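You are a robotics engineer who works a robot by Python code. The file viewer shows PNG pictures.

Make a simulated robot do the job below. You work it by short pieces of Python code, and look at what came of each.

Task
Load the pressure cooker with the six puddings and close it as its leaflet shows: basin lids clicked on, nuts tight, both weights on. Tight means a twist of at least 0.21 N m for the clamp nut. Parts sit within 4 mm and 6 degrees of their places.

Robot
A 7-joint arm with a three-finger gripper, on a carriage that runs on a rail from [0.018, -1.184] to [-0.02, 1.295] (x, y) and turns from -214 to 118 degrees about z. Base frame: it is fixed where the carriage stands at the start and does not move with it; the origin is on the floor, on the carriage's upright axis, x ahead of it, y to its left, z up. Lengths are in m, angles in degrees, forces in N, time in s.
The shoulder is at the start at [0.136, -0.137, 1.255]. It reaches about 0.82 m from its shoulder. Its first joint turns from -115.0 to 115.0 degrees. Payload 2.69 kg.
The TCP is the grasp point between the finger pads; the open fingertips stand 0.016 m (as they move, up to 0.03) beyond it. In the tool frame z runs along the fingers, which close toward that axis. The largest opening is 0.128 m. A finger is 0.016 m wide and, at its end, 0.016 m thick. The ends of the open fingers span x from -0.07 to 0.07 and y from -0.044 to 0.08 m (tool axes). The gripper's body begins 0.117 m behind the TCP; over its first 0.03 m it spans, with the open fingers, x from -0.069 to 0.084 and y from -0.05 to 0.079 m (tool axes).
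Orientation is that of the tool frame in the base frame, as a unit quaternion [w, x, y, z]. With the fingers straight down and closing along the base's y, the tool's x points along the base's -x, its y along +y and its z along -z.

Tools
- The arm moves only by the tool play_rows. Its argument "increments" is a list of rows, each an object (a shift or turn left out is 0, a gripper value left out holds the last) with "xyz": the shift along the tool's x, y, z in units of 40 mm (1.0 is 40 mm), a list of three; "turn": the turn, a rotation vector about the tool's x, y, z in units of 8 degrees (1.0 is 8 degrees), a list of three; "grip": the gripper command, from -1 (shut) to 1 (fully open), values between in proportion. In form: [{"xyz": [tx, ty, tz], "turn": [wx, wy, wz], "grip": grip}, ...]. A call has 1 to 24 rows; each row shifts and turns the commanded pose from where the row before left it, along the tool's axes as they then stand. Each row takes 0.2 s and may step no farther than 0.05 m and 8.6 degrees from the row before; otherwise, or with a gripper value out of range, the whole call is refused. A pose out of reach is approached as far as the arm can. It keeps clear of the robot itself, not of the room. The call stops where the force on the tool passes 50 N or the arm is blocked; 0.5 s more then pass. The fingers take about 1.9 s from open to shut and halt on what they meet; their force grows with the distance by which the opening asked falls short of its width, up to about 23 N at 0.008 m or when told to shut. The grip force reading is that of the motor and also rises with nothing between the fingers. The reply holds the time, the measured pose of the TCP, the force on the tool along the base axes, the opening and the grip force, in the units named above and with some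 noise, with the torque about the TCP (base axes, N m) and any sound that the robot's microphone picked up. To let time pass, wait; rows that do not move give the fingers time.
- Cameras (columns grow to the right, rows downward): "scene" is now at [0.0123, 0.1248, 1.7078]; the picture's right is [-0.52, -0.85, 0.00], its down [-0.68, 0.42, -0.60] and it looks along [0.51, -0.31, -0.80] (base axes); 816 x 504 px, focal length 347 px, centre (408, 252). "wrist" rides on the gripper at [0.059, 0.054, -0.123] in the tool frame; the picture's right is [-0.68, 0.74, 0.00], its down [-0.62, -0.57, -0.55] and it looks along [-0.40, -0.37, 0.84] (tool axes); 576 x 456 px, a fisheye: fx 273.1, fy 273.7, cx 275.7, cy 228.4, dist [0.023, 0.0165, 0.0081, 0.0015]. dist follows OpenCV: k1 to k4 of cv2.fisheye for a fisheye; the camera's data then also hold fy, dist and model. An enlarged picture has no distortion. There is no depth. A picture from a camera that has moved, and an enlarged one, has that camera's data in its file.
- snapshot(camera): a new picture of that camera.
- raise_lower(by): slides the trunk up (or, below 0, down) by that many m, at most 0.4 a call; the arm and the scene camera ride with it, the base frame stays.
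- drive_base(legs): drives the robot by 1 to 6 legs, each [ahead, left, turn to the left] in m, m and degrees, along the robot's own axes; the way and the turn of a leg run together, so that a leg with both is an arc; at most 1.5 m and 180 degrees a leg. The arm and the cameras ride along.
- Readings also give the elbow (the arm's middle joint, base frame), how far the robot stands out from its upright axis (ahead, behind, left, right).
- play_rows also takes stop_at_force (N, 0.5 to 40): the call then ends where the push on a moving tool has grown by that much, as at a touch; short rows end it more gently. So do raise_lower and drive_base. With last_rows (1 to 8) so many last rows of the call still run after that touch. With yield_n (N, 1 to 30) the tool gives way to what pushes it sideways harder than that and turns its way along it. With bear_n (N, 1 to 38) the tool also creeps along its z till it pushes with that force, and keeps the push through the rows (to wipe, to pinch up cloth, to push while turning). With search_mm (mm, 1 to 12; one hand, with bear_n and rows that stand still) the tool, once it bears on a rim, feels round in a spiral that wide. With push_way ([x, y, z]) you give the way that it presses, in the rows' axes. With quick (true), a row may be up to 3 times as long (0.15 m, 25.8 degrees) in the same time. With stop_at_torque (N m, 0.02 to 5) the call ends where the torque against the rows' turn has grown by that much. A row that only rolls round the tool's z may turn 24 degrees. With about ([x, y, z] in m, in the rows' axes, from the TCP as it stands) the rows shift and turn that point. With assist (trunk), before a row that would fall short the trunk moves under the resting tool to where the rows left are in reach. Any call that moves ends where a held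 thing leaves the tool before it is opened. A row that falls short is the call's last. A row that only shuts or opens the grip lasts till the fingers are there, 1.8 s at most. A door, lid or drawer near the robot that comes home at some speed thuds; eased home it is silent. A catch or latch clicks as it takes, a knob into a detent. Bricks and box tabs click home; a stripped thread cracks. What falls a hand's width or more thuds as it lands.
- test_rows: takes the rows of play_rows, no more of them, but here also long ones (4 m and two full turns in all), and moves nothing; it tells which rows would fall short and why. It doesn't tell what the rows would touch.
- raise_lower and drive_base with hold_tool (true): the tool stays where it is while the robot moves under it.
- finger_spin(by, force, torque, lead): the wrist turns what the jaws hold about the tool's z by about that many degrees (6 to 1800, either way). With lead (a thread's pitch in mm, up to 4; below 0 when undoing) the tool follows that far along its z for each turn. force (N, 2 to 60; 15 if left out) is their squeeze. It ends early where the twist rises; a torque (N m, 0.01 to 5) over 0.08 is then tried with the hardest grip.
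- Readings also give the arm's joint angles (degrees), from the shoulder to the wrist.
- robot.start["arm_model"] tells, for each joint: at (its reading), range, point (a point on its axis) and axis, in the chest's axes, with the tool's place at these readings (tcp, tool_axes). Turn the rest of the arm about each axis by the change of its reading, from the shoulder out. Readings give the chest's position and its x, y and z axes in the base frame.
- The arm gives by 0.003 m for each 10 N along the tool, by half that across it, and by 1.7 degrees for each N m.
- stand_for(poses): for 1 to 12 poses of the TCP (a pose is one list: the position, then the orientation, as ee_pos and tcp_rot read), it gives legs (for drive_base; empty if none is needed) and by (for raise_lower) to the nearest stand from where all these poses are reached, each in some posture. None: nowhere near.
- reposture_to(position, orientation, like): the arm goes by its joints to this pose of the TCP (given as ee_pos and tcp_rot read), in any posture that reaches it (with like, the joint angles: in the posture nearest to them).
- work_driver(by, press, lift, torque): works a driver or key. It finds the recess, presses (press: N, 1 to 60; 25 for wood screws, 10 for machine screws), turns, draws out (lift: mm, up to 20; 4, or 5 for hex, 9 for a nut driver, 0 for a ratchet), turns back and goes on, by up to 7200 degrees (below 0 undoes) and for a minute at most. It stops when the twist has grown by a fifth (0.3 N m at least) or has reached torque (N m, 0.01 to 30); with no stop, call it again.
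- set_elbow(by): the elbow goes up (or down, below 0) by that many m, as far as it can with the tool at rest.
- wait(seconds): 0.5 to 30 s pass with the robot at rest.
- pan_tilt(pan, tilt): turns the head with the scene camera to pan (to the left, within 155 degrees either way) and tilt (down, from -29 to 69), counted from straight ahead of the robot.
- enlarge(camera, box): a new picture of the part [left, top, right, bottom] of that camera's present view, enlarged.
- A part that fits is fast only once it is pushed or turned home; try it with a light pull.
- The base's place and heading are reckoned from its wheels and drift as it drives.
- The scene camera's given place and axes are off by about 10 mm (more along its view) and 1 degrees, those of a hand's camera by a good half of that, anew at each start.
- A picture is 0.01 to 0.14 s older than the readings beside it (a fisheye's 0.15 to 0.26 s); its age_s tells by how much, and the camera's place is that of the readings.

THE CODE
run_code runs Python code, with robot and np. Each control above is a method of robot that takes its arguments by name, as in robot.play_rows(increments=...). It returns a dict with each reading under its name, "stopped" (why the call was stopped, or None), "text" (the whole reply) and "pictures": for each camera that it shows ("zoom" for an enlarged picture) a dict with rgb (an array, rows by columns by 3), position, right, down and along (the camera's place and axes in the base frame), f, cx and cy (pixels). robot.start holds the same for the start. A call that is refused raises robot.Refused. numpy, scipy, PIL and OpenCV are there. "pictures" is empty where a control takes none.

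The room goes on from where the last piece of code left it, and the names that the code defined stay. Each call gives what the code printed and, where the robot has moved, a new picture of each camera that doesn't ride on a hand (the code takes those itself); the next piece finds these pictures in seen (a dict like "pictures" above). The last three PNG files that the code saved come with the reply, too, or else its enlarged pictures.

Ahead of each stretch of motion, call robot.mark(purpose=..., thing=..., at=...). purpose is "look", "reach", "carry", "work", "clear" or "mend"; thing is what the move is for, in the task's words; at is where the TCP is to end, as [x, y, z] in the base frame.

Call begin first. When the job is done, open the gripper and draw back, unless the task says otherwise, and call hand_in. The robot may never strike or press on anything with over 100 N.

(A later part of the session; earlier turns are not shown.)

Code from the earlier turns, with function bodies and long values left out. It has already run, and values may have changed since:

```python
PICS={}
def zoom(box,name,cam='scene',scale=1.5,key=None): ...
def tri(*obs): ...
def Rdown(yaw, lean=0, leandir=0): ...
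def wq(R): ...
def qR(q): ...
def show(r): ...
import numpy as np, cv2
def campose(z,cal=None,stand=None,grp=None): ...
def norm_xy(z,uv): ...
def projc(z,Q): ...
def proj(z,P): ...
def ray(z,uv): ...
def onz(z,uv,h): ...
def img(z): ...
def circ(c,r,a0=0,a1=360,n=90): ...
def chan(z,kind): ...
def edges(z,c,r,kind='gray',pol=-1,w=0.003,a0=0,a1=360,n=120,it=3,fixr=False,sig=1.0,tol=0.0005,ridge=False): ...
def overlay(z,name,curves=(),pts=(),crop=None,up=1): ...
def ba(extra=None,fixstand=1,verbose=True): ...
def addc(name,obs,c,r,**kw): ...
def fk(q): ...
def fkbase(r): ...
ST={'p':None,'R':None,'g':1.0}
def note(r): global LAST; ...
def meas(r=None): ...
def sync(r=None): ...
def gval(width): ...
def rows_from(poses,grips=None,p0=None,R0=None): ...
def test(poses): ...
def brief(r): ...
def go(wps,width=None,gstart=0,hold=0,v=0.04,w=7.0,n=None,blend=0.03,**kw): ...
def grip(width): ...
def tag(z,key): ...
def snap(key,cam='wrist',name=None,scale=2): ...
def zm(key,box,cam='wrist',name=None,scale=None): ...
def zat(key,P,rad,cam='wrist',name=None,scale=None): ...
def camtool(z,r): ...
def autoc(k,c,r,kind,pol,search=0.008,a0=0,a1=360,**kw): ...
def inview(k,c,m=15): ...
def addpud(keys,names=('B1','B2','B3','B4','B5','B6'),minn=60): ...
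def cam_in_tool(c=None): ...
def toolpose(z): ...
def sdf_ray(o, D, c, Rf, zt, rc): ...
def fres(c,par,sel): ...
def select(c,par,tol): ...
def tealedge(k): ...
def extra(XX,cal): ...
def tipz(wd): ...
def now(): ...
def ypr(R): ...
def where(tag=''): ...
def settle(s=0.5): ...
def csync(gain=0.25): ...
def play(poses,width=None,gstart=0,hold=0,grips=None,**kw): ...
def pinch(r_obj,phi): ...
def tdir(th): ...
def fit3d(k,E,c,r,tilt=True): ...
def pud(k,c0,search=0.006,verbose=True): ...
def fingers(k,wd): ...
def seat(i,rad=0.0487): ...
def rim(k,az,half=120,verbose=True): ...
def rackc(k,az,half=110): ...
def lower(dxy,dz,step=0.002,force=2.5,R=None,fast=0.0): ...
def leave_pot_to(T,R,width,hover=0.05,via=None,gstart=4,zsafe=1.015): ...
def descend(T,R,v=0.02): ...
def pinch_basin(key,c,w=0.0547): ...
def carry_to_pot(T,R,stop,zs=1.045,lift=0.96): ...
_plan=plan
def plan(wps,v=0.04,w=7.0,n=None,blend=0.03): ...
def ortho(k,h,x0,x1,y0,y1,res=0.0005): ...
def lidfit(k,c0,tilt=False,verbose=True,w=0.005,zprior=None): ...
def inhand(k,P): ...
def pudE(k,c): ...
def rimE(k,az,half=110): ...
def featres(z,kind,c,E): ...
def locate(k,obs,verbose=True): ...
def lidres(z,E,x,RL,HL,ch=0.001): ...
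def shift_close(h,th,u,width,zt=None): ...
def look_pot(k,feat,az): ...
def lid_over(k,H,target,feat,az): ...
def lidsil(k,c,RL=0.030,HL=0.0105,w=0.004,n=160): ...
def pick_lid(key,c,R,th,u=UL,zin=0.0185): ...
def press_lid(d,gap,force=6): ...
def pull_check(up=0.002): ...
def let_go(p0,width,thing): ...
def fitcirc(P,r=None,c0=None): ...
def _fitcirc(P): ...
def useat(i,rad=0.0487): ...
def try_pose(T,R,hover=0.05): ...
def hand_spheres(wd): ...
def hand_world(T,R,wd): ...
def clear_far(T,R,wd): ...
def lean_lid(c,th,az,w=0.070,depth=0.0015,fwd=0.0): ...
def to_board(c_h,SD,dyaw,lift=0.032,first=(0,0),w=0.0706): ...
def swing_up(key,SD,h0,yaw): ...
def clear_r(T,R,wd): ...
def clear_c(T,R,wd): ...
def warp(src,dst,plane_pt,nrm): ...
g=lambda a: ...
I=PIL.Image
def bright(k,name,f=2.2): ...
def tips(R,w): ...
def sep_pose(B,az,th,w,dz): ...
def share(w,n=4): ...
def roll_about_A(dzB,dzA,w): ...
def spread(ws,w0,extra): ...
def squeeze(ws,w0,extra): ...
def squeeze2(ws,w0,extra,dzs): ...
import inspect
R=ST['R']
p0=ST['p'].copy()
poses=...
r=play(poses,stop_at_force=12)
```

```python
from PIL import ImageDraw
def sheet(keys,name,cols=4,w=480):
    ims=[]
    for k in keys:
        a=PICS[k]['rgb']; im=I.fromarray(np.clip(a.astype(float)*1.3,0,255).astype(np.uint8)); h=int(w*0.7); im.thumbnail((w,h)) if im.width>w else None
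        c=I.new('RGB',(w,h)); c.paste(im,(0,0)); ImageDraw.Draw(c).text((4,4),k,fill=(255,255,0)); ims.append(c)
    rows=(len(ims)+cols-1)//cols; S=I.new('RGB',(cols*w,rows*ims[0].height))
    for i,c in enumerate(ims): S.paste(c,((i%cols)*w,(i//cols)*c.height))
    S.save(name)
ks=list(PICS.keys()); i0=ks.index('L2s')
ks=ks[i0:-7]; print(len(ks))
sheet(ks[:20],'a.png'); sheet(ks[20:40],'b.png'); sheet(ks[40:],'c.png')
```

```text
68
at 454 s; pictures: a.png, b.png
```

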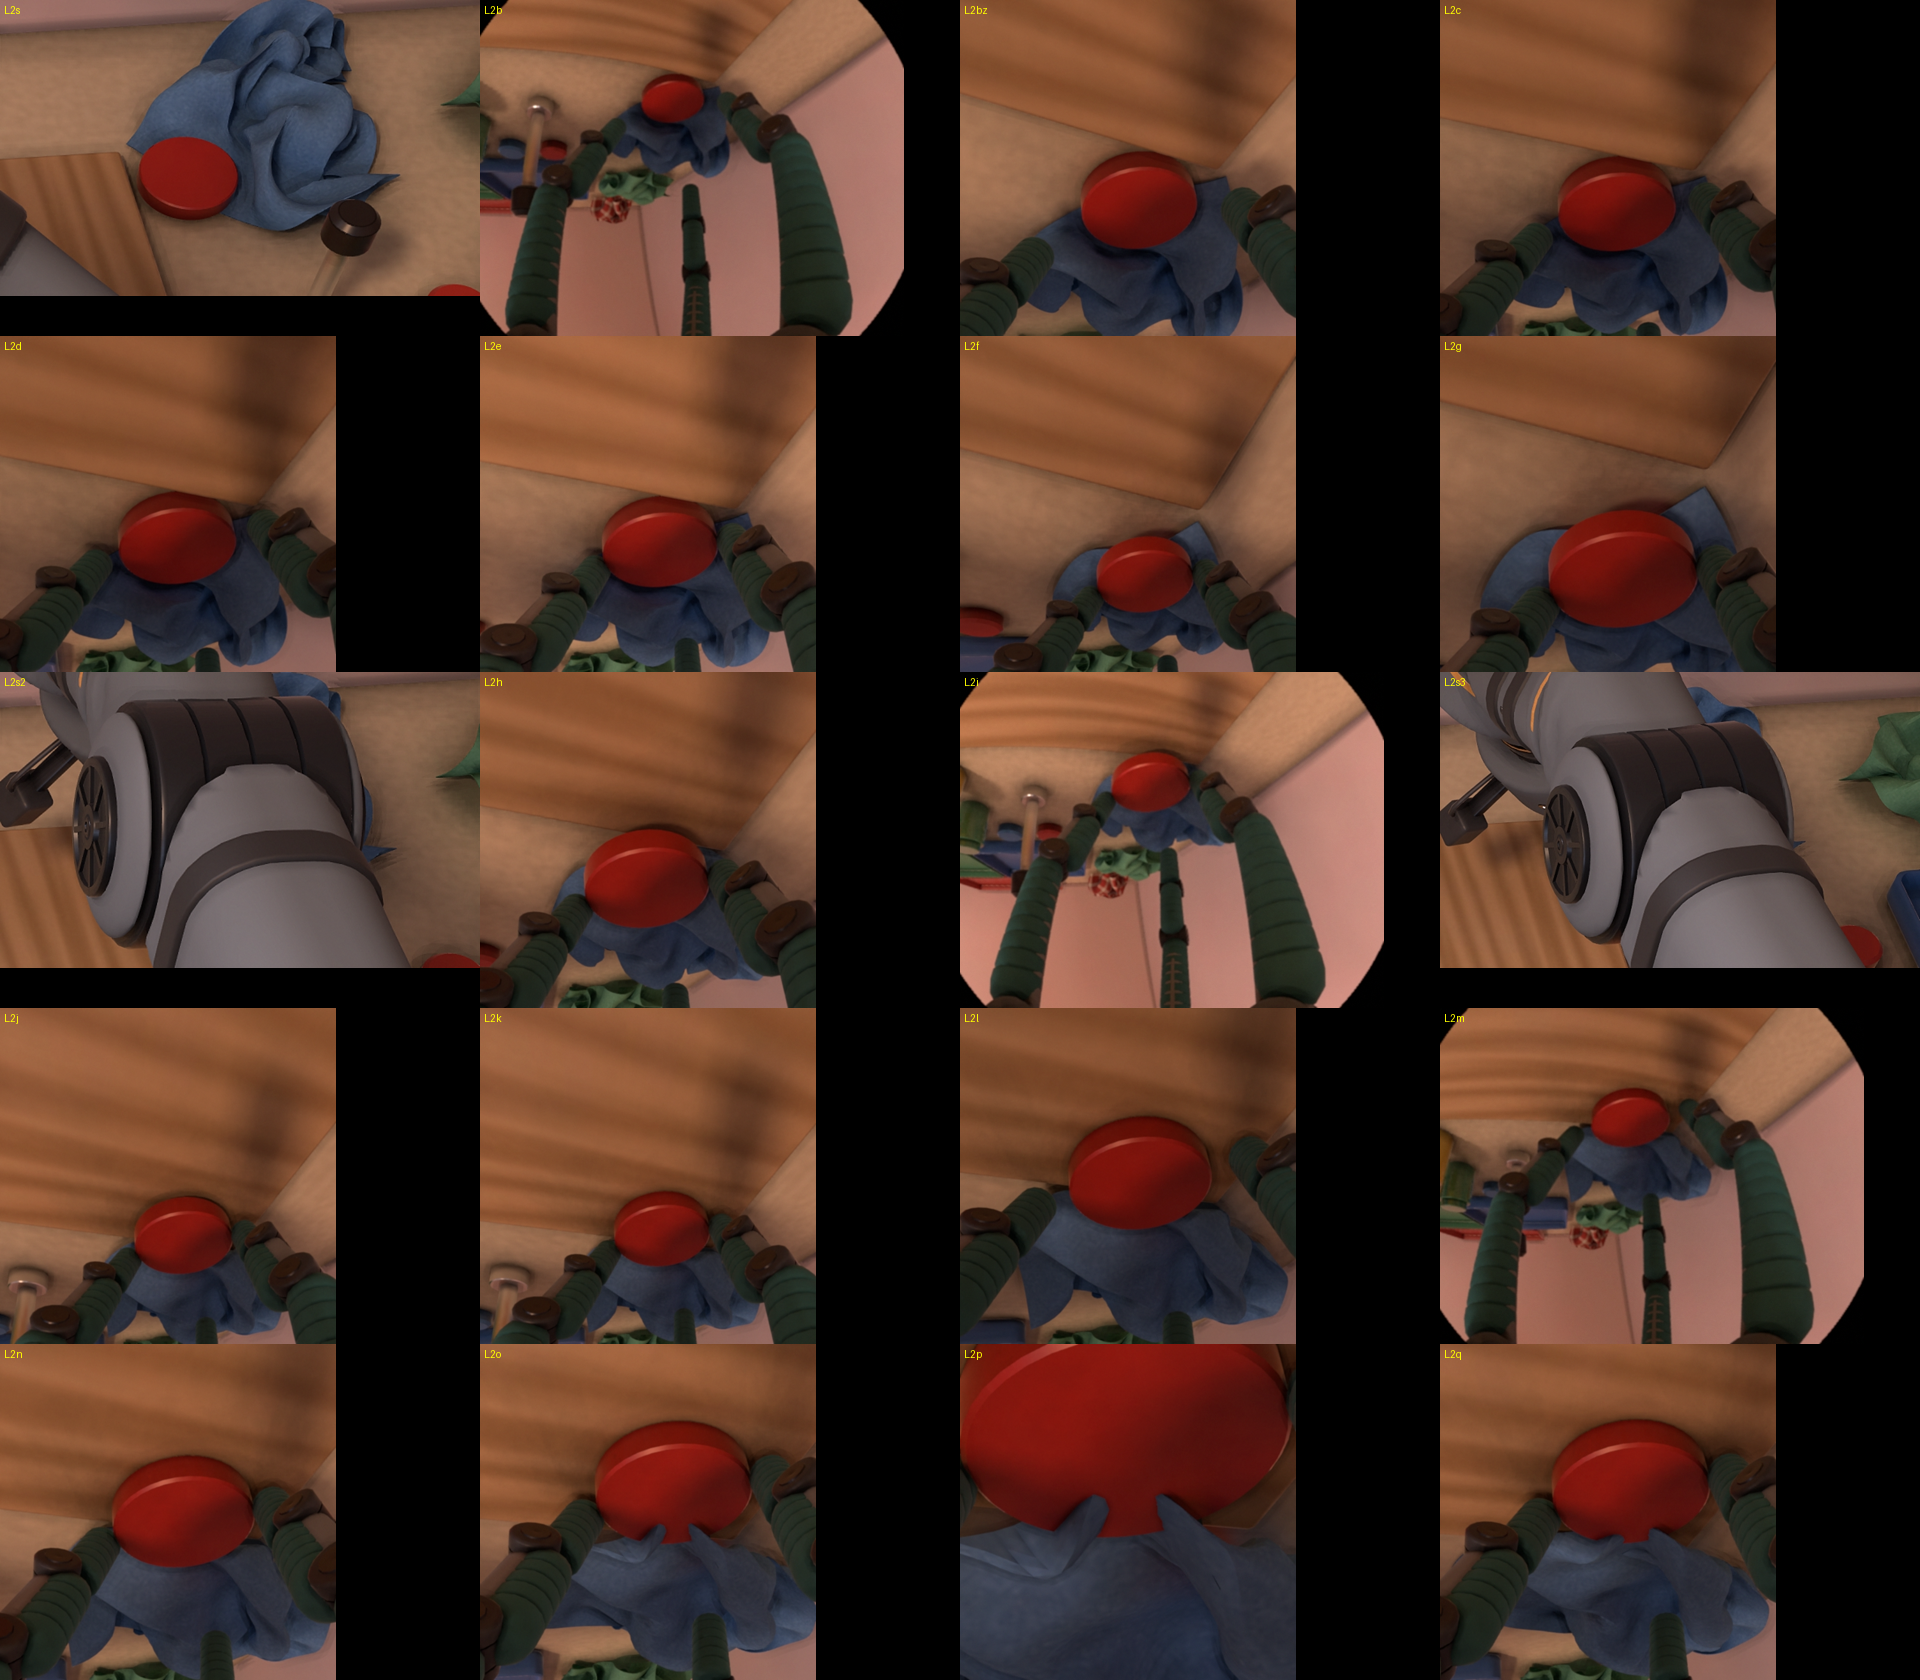

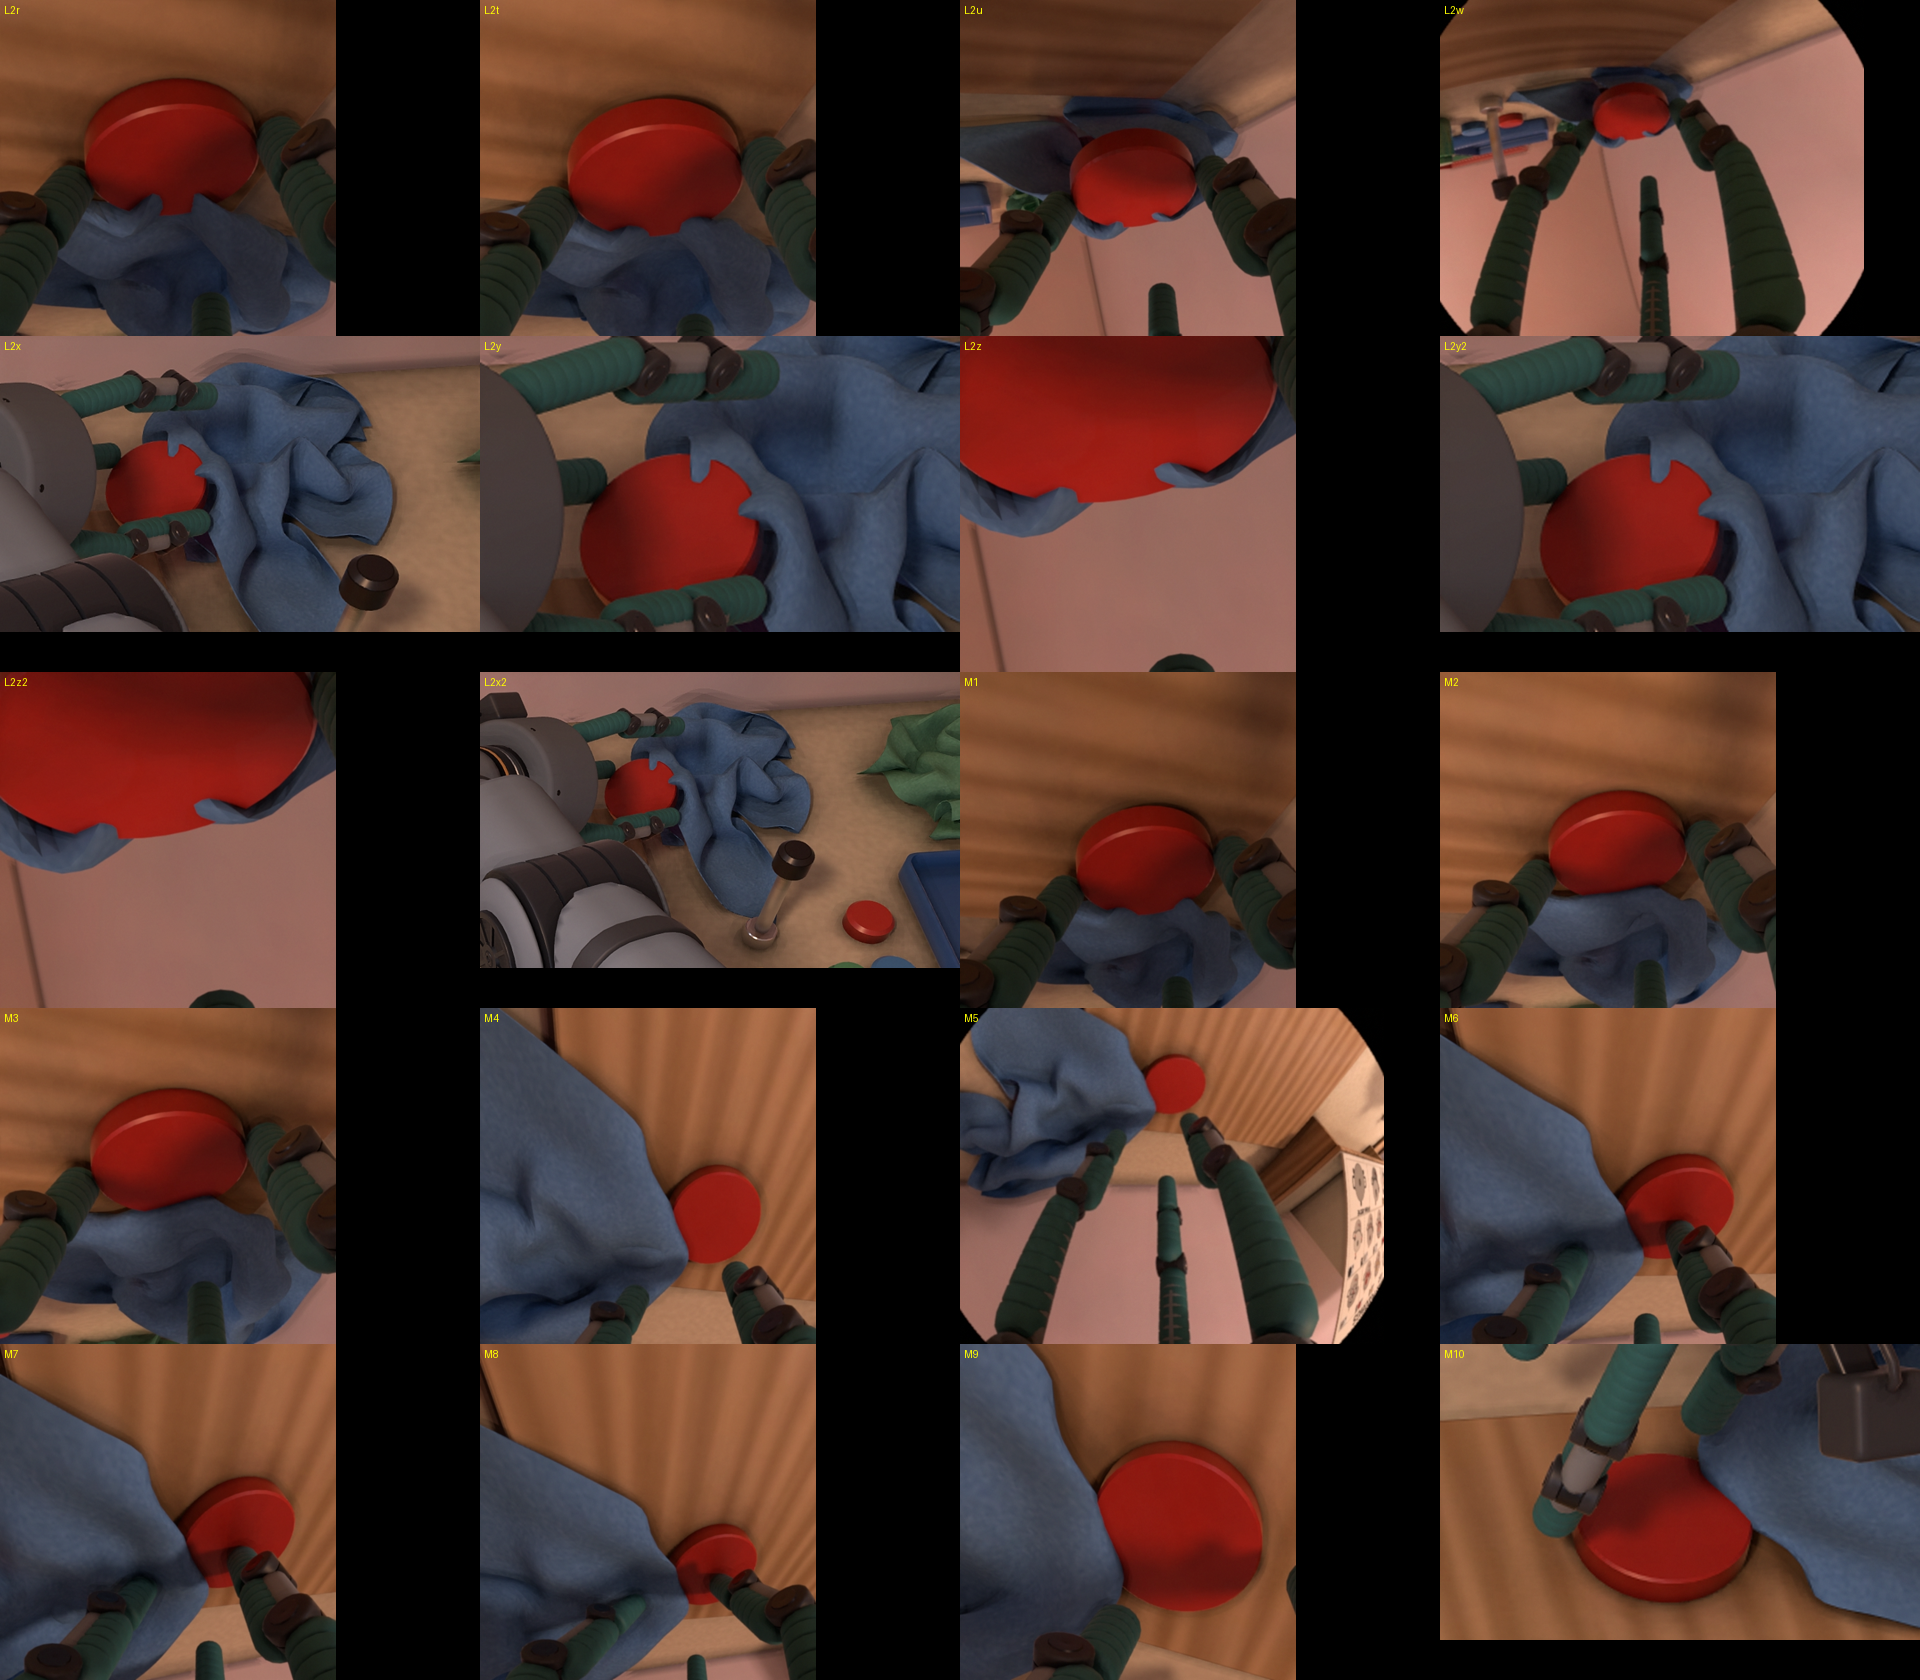

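View /workdir/runs/start0/c.png

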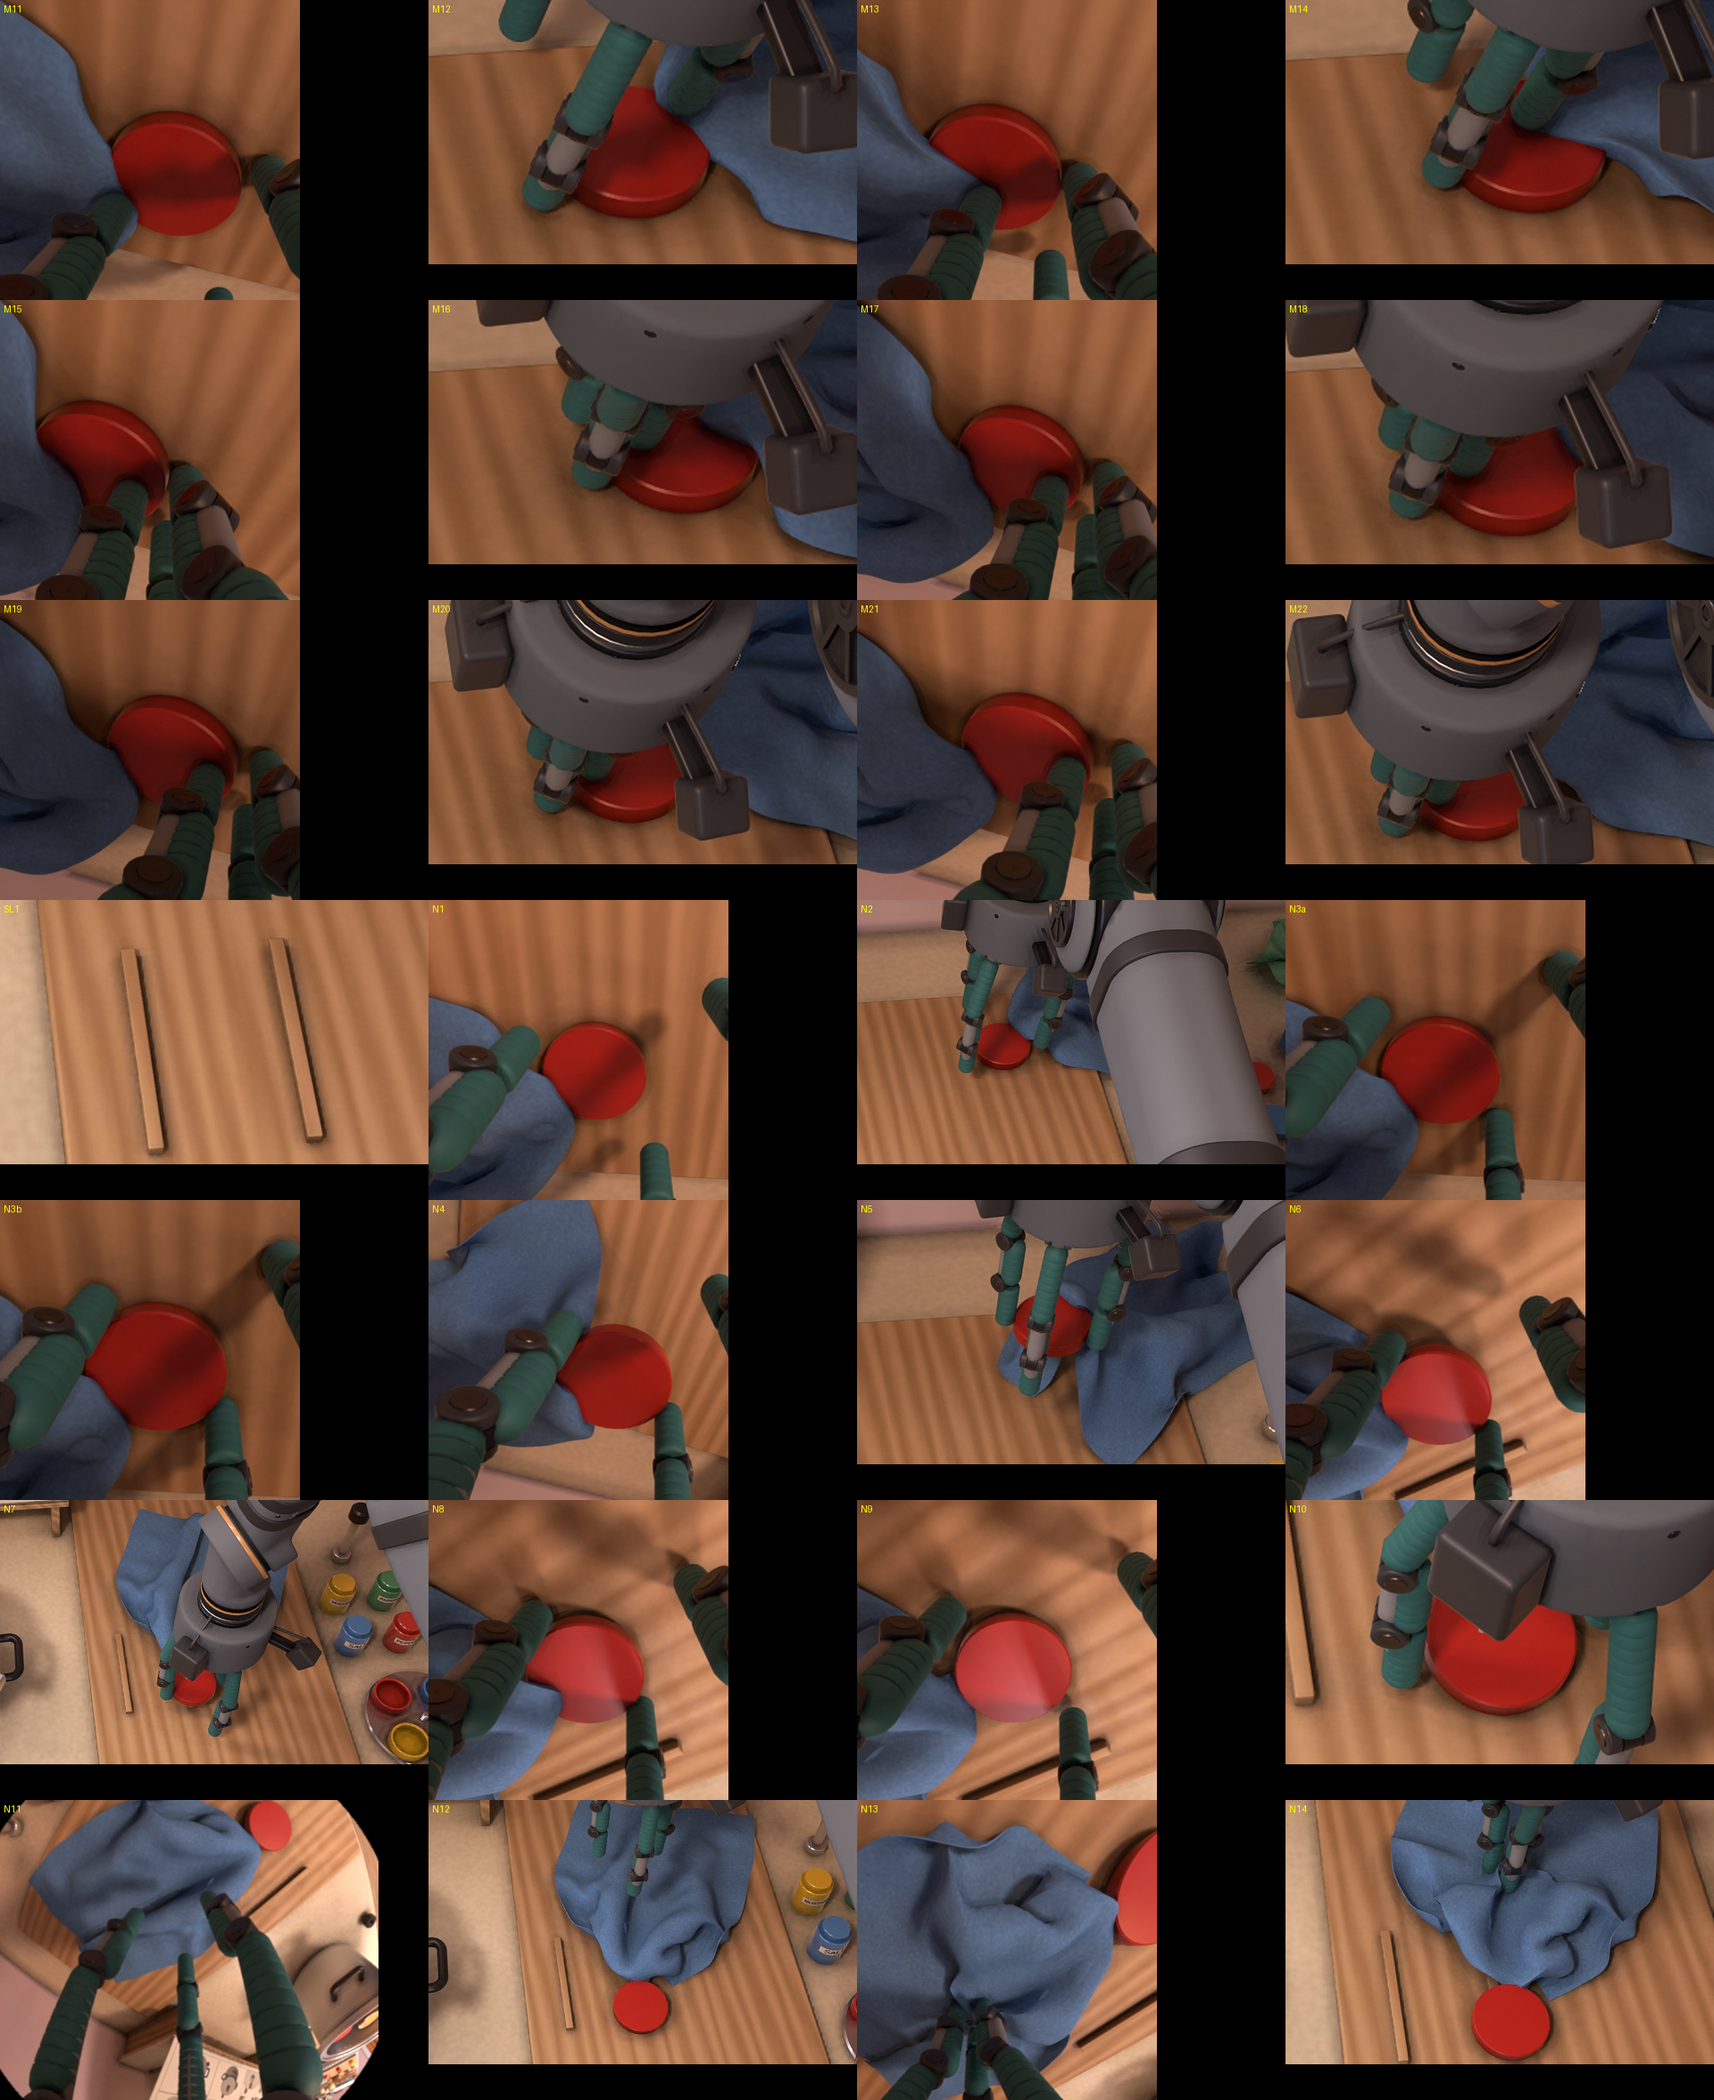

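```python
robot.mark(purpose='mend',thing='blue cloth caught in the basin lid',at=[0.657,-0.727,0.82])
rows=[{'xyz':[0,0,0.1]}]+[{'xyz':[0,0,0]}]*5+[{'turn':[0,0,0.75]}]*10+[{'xyz':[0,0,0]}]*2
r=note(robot.play_rows(increments=rows,bear_n=28))
print(r['text'])
zat('c3z',np.array([0.56,-0.72,0.80]),0.14,'scene','c3z.png')
snap('c3w','wrist','c3w.png')
```

```text
t: 458.2
ee_pos: [0.662, -0.7275, 0.8203]
tcp_rot: [0.002, -0.247, 0.969, -0.001]
ft_force: [-0.4, -2.4, 27.5]
mean force: [0.32, -1.82, 27.59]
ft_torque: [-0.07, 0.23, 0.15]
grip_width: 0.0104
gripper_force: 22.3
joint angles: [32.8, -39.4, 70.8, 67.5, -12.9, 48.4, -34.7]
elbow: [0.4835, -0.7474, 1.2513]
joints allow a turn about the tool's z of: [210.0, -130.0]
trunk travel left (down, up): [-0.805, 0.185]
robot x, y, heading: [0.0107, -0.6918, 0.1]
stands out: [0.719, 0.219, 2.201, 0.703]
chest position: [0.0064, -0.6945, 1.1884]
chest axes: [[1.0, -0.0031, 0.0028], [0.0031, 1.0, 0.0], [-0.0028, 0.0, 1.0]]
head pan, tilt: [-3.0, 55.9]
at 458 s; pictures: scene, c3z.png, c3w.png
```

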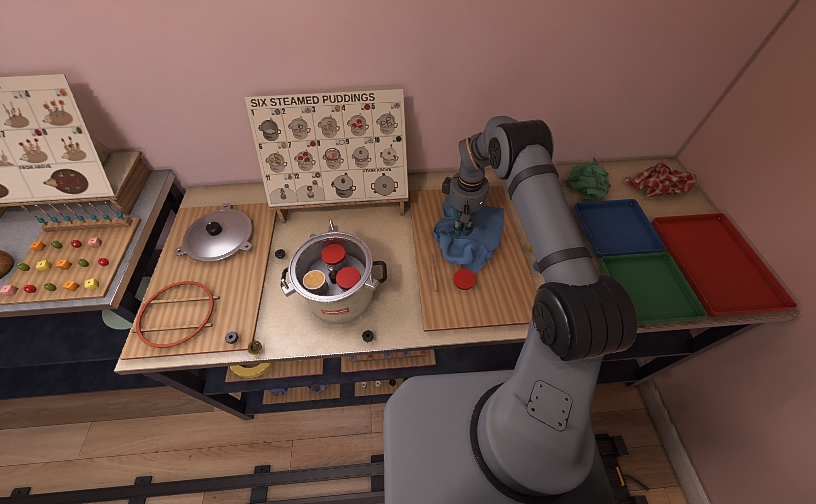

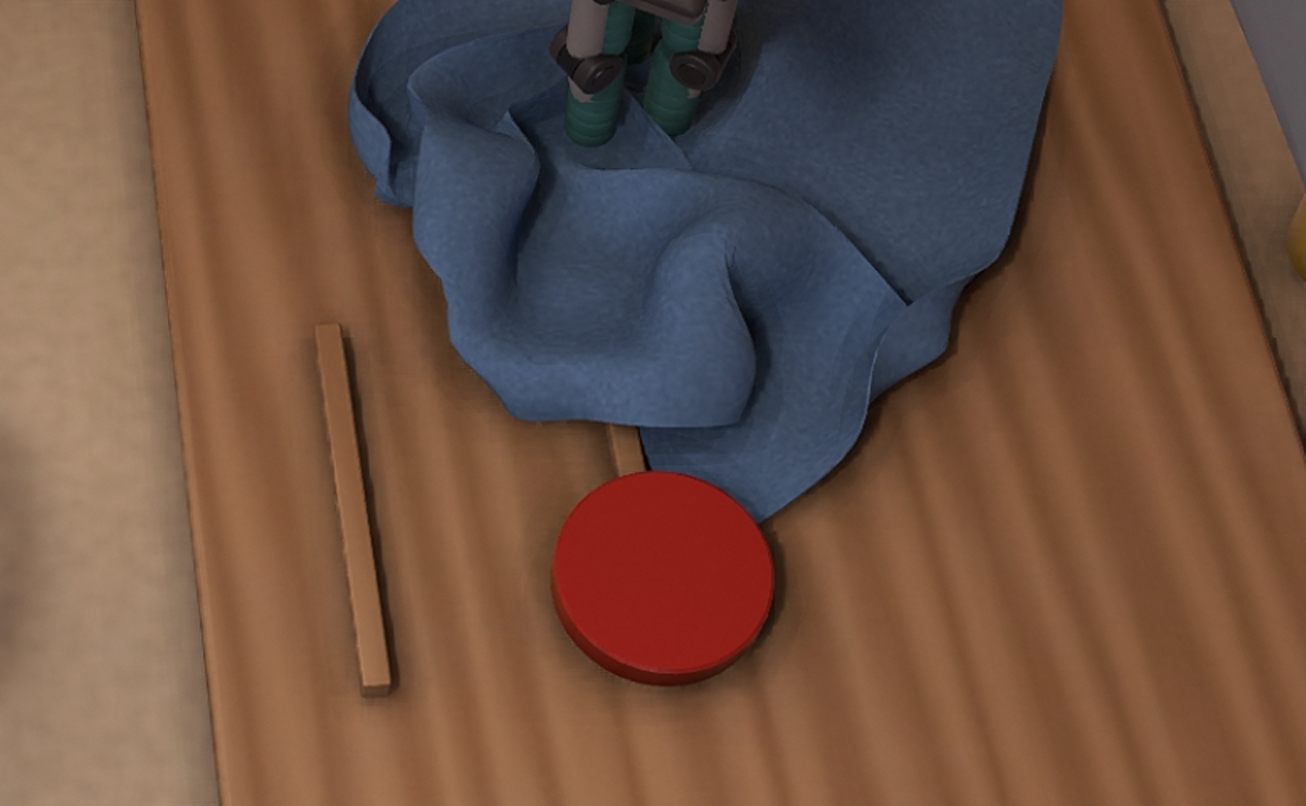

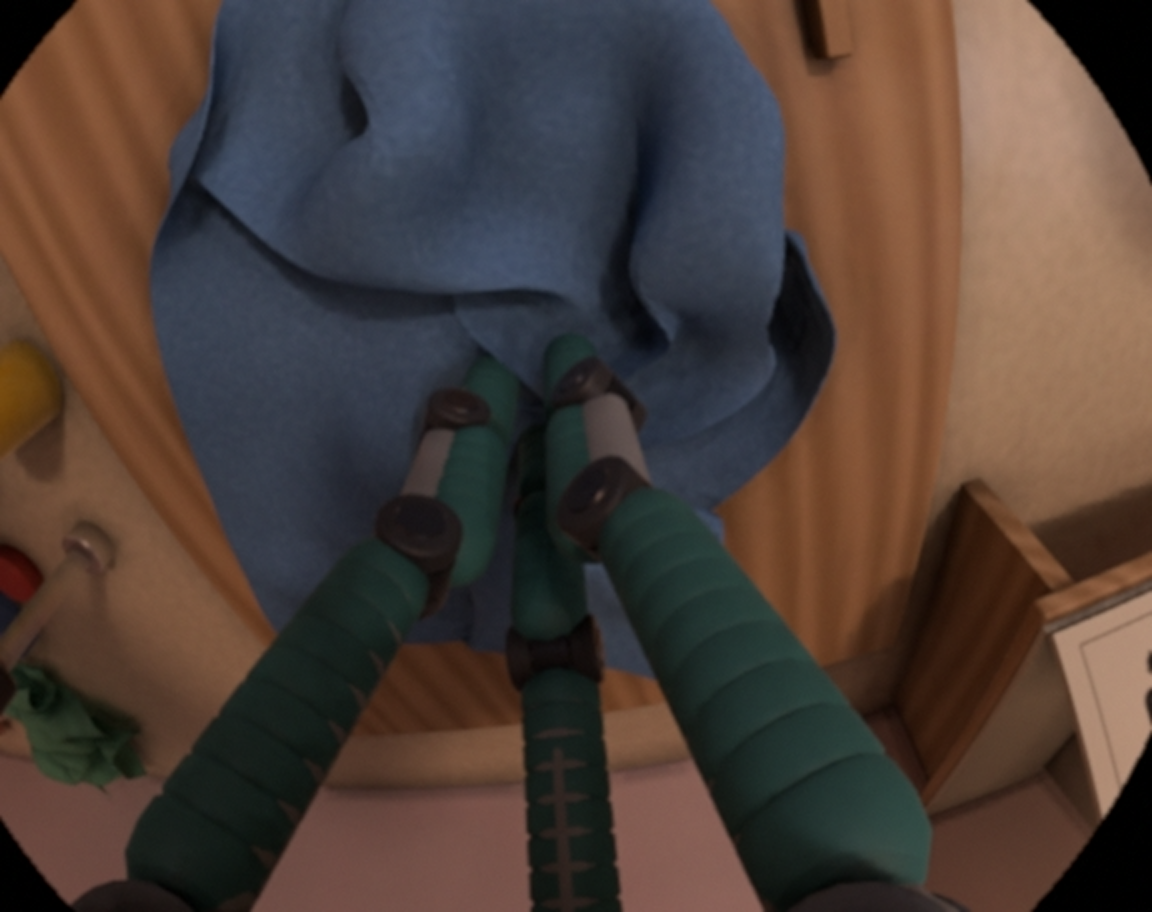

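```python
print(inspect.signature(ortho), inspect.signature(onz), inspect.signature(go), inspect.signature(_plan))
def bluec(k,z=0.80,box=(0.70,0.98,-1.11,-0.85)):
    xs=np.arange(box[0],box[1],0.002); ys=np.arange(box[2],box[3],0.002); G=np.array([[x,y,z] for x in xs for y in ys])
    uv=np.array(proj(k,G)); a=PICS[k]['rgb'].astype(float); s=PICS[k].get('s',1)
    u=np.round(uv[:,0]).astype(int); v=np.round(uv[:,1]).astype(int); ok=(u>=0)&(v>=0)&(u<a.shape[1])&(v<a.shape[0])
    c=np.zeros((len(G),3)); c[ok]=a[v[ok],u[ok]]; m=ok&(c[:,2]>c[:,0]*1.15)&(c[:,2]>c[:,1]*1.05)
    return G[m].mean(0),G[m].min(0),G[m].max(0),m.sum()*4e-6
print(PICS['L2s'].keys(),PICS['L2s']['rgb'].shape)
print(bluec('L2s'))
csync(); print(ST['p'],ST['R'].as_quat())
for az,th in [(-35,42),(-30,42),(-25,40),(-40,45)]:
    R=Rdown(az+30,th,az); T=np.array([0.848,-0.985,0.845])
    print(az,th,clear_r(T,R,0.06),test(plan([(np.array([0.70,-0.74,0.95]),Rdown(20,10,az)),(np.array([0.82,-0.84,1.03]),Rdown(az+35,th-8,az)),(T+[0,0,0.18],R),(T,R)])[-24:] if False else [(np.array([0.70,-0.74,0.95]),Rdown(20,10,az)),(np.array([0.82,-0.84,1.03]),Rdown(az+35,th-8,az)),(T+[0,0,0.18],R),(T,R)]))
```

```text
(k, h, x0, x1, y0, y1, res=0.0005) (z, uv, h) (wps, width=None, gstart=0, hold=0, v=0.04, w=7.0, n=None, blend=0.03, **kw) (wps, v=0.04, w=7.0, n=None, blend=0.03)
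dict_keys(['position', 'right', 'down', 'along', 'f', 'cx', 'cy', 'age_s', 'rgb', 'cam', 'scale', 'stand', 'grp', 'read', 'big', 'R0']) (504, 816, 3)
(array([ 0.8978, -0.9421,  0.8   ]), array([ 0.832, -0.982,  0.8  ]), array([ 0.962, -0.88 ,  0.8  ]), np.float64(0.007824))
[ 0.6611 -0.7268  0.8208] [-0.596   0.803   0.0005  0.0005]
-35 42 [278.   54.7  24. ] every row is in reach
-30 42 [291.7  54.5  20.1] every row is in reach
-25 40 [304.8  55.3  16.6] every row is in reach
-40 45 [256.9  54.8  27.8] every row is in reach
at 458 s; pictures: scene
```

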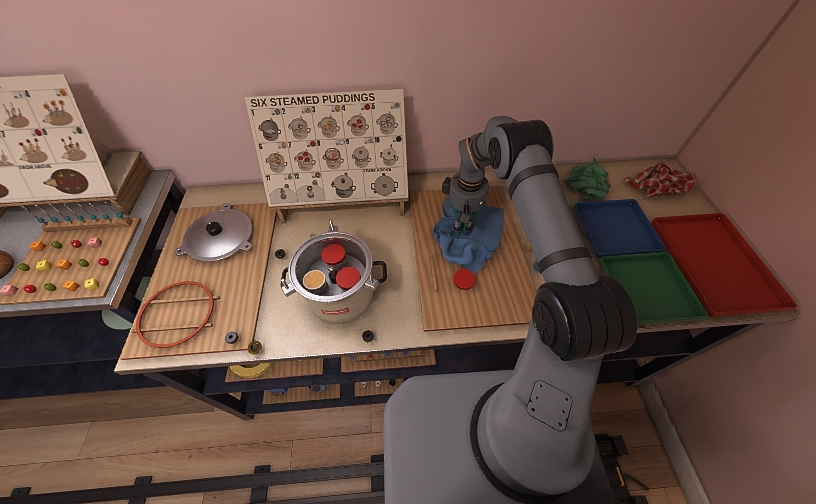

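```python
def bluec(k,z=0.80,box=(0.70,0.98,-1.11,-0.85)):
    xs=np.arange(box[0],box[1],0.002); ys=np.arange(box[2],box[3],0.002); G=np.array([[x,y,z] for x in xs for y in ys])
    uv=np.array(proj(k,G))/PICS[k]['scale']; a=PICS[k]['rgb'].astype(float)
    u=np.round(uv[:,0]).astype(int); v=np.round(uv[:,1]).astype(int); ok=(u>=0)&(v>=0)&(u<a.shape[1])&(v<a.shape[0])
    c=np.zeros((len(G),3)); c[ok]=a[v[ok],u[ok]]; m=ok&(c[:,2]>c[:,0]*1.15)&(c[:,2]>c[:,1]*1.05)
    return G[m].mean(0),G[m].min(0),G[m].max(0),m.sum()*4e-6
for z in (0.79,0.80,0.81): print(bluec('L2s',z))
csync(1.0); ST['R']=Rdown(28.6); print(ST['p'],(now()[1]*ST['R'].inv()).as_rotvec(degrees=True))
```

```text
(array([ 0.8674, -1.0042,  0.79  ]), array([ 0.766, -1.07 ,  0.79 ]), array([ 0.97 , -0.904,  0.79 ]), np.float64(0.019403999999999998))
(array([ 0.8574, -0.9986,  0.8   ]), array([ 0.756, -1.064,  0.8  ]), array([ 0.958, -0.9  ,  0.8  ]), np.float64(0.018976))
(array([ 0.8474, -0.9931,  0.81  ]), array([ 0.748, -1.058,  0.81 ]), array([ 0.946, -0.896,  0.81 ]), np.float64(0.018491999999999998))
[ 0.6611 -0.7268  0.8208] [-0.1068 -0.3782 -0.0669]
at 458 s; pictures: none, as the robot has not moved
```

```python
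az,th=-35,42
RC=Rdown(az+30,th,az)
robot.mark(purpose='mend',thing='blue cloth back to its place',at=[0.852,-0.995,0.845])
p=plan([(np.array([0.664,-0.727,0.838]),None),(np.array([0.70,-0.735,0.875]),Rdown(24,6,az)),(np.array([0.745,-0.76,0.97]),Rdown(15,18,az))],v=0.028)
print(len(p),test(p))
r=play(p)
zat('c4z',np.array([0.62,-0.74,0.84]),0.2,'scene','c4z.png')
snap('c4w','wrist','c4w.png')
```

```text
8 every row is in reach
t 460.4 p [ 0.7436 -0.7616  0.9555] err [ -1.4  -1.6 -14.5] [ 0.01  0.11 -0.47] F [0.2, 1.4, 0.1] T [0.02, 0.02, 0.02] w 0.0104 gf 22.2 q [30, -38, 56, 67, -31, 53, -10] chest z 1.1884 ["joints allow a turn about the tool's z of: [180.0, -160.0]"]
at 461 s; pictures: scene, c4z.png, c4w.png
```

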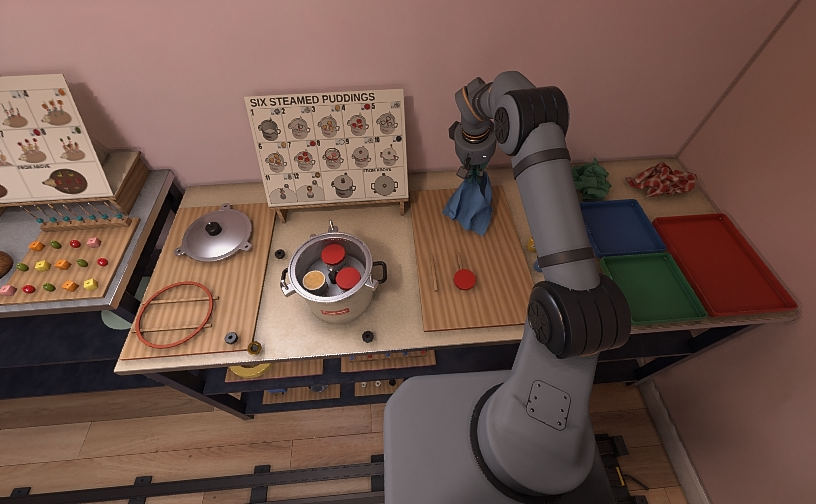

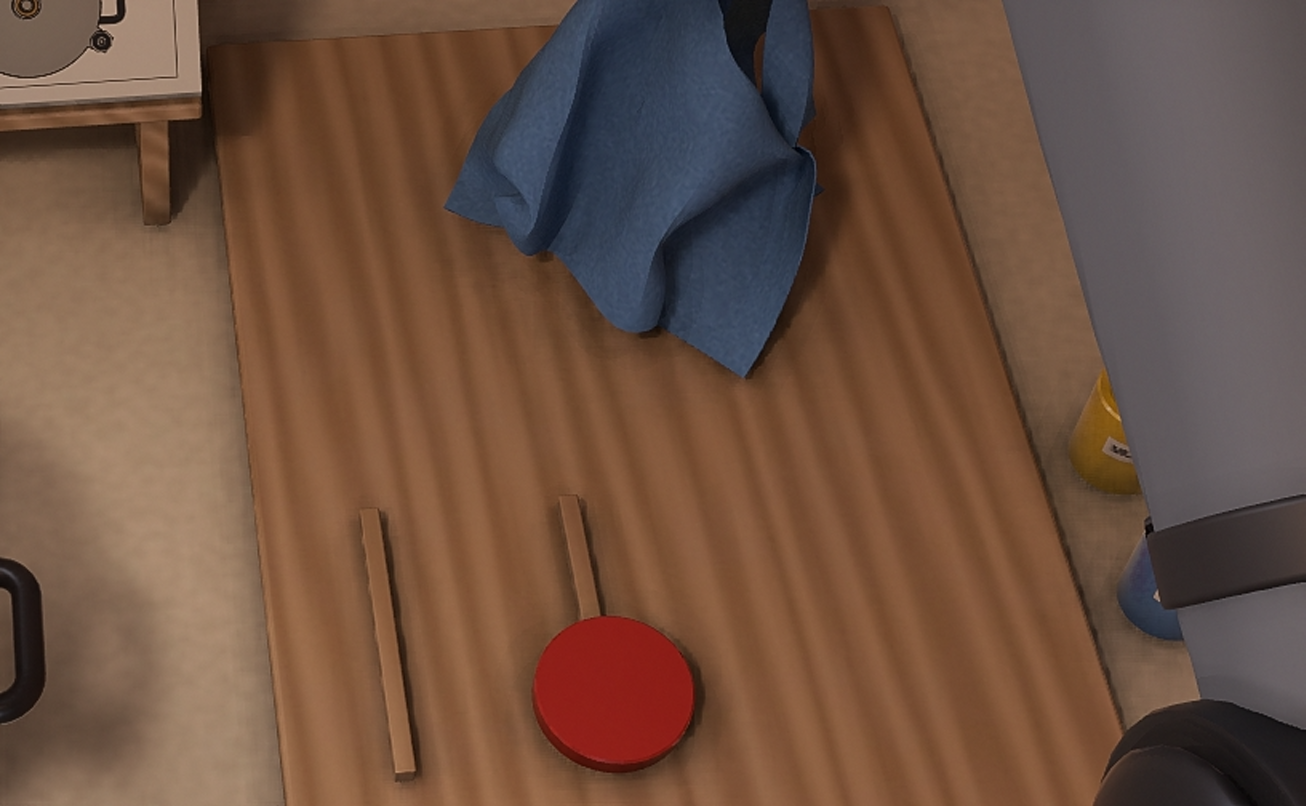

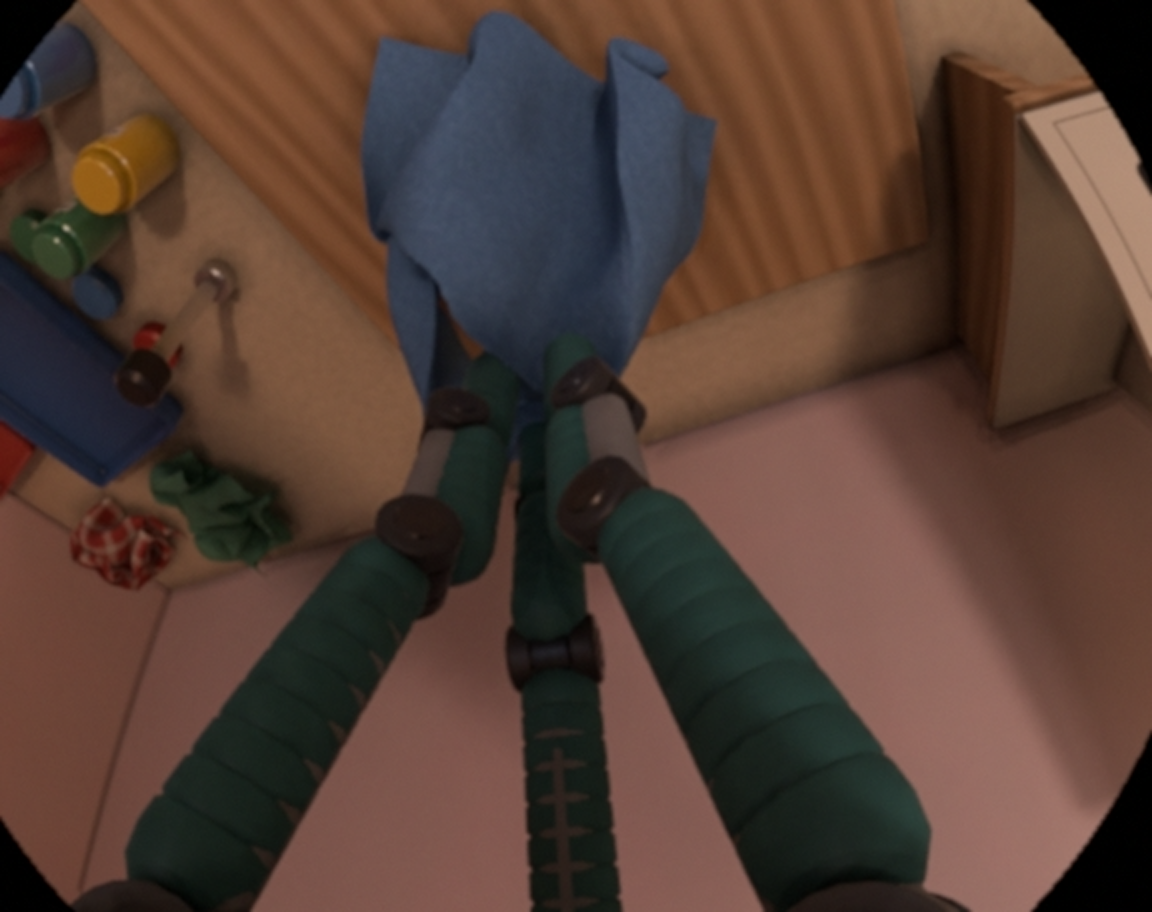

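```python
csync(0.5)
T=np.array([0.845,-0.99,0.85])
wps=[(np.array([0.80,-0.82,1.03]),Rdown(5,32,az)),(np.array([0.842,-0.93,1.035]),RC),(T+[0,0,0.17],RC),(T,RC)]
p=plan(wps,v=0.028,blend=0.035); print(len(p),test(p),np.min([clear_r(q,R,0.0104) for q,R in p],0))
r=play(p); settle(); where()
zat('c5z',np.array([0.85,-0.99,0.81]),0.16,'scene','c5z.png')
snap('c5w','wrist','c5w.png')
```

```text
18 every row is in reach [168.5  74.2  21.1]
t 464.9 p [ 0.8463 -0.9932  0.8485] err [ 1.3 -3.2 -1.5] [-0.09  0.23 -0.23] F [0.1, -0.1, 0.0] T [-0.03, 0.02, 0.03] w 0.0098 gf 20.1 q [31, -18, 89, 36, -51, 25, 23] chest z 1.1884 ["joints allow a turn about the tool's z of: [170.0, -200.0]"]
 cam pose [ 0.844  -0.9902  0.8488] yaw,lean x,y [-12.03  31.17 -22.16] err mm [-1.  -0.2 -1.2] [-0.01  0.16 -0.3 ]
at 465 s; pictures: scene, c5z.png, c5w.png
```

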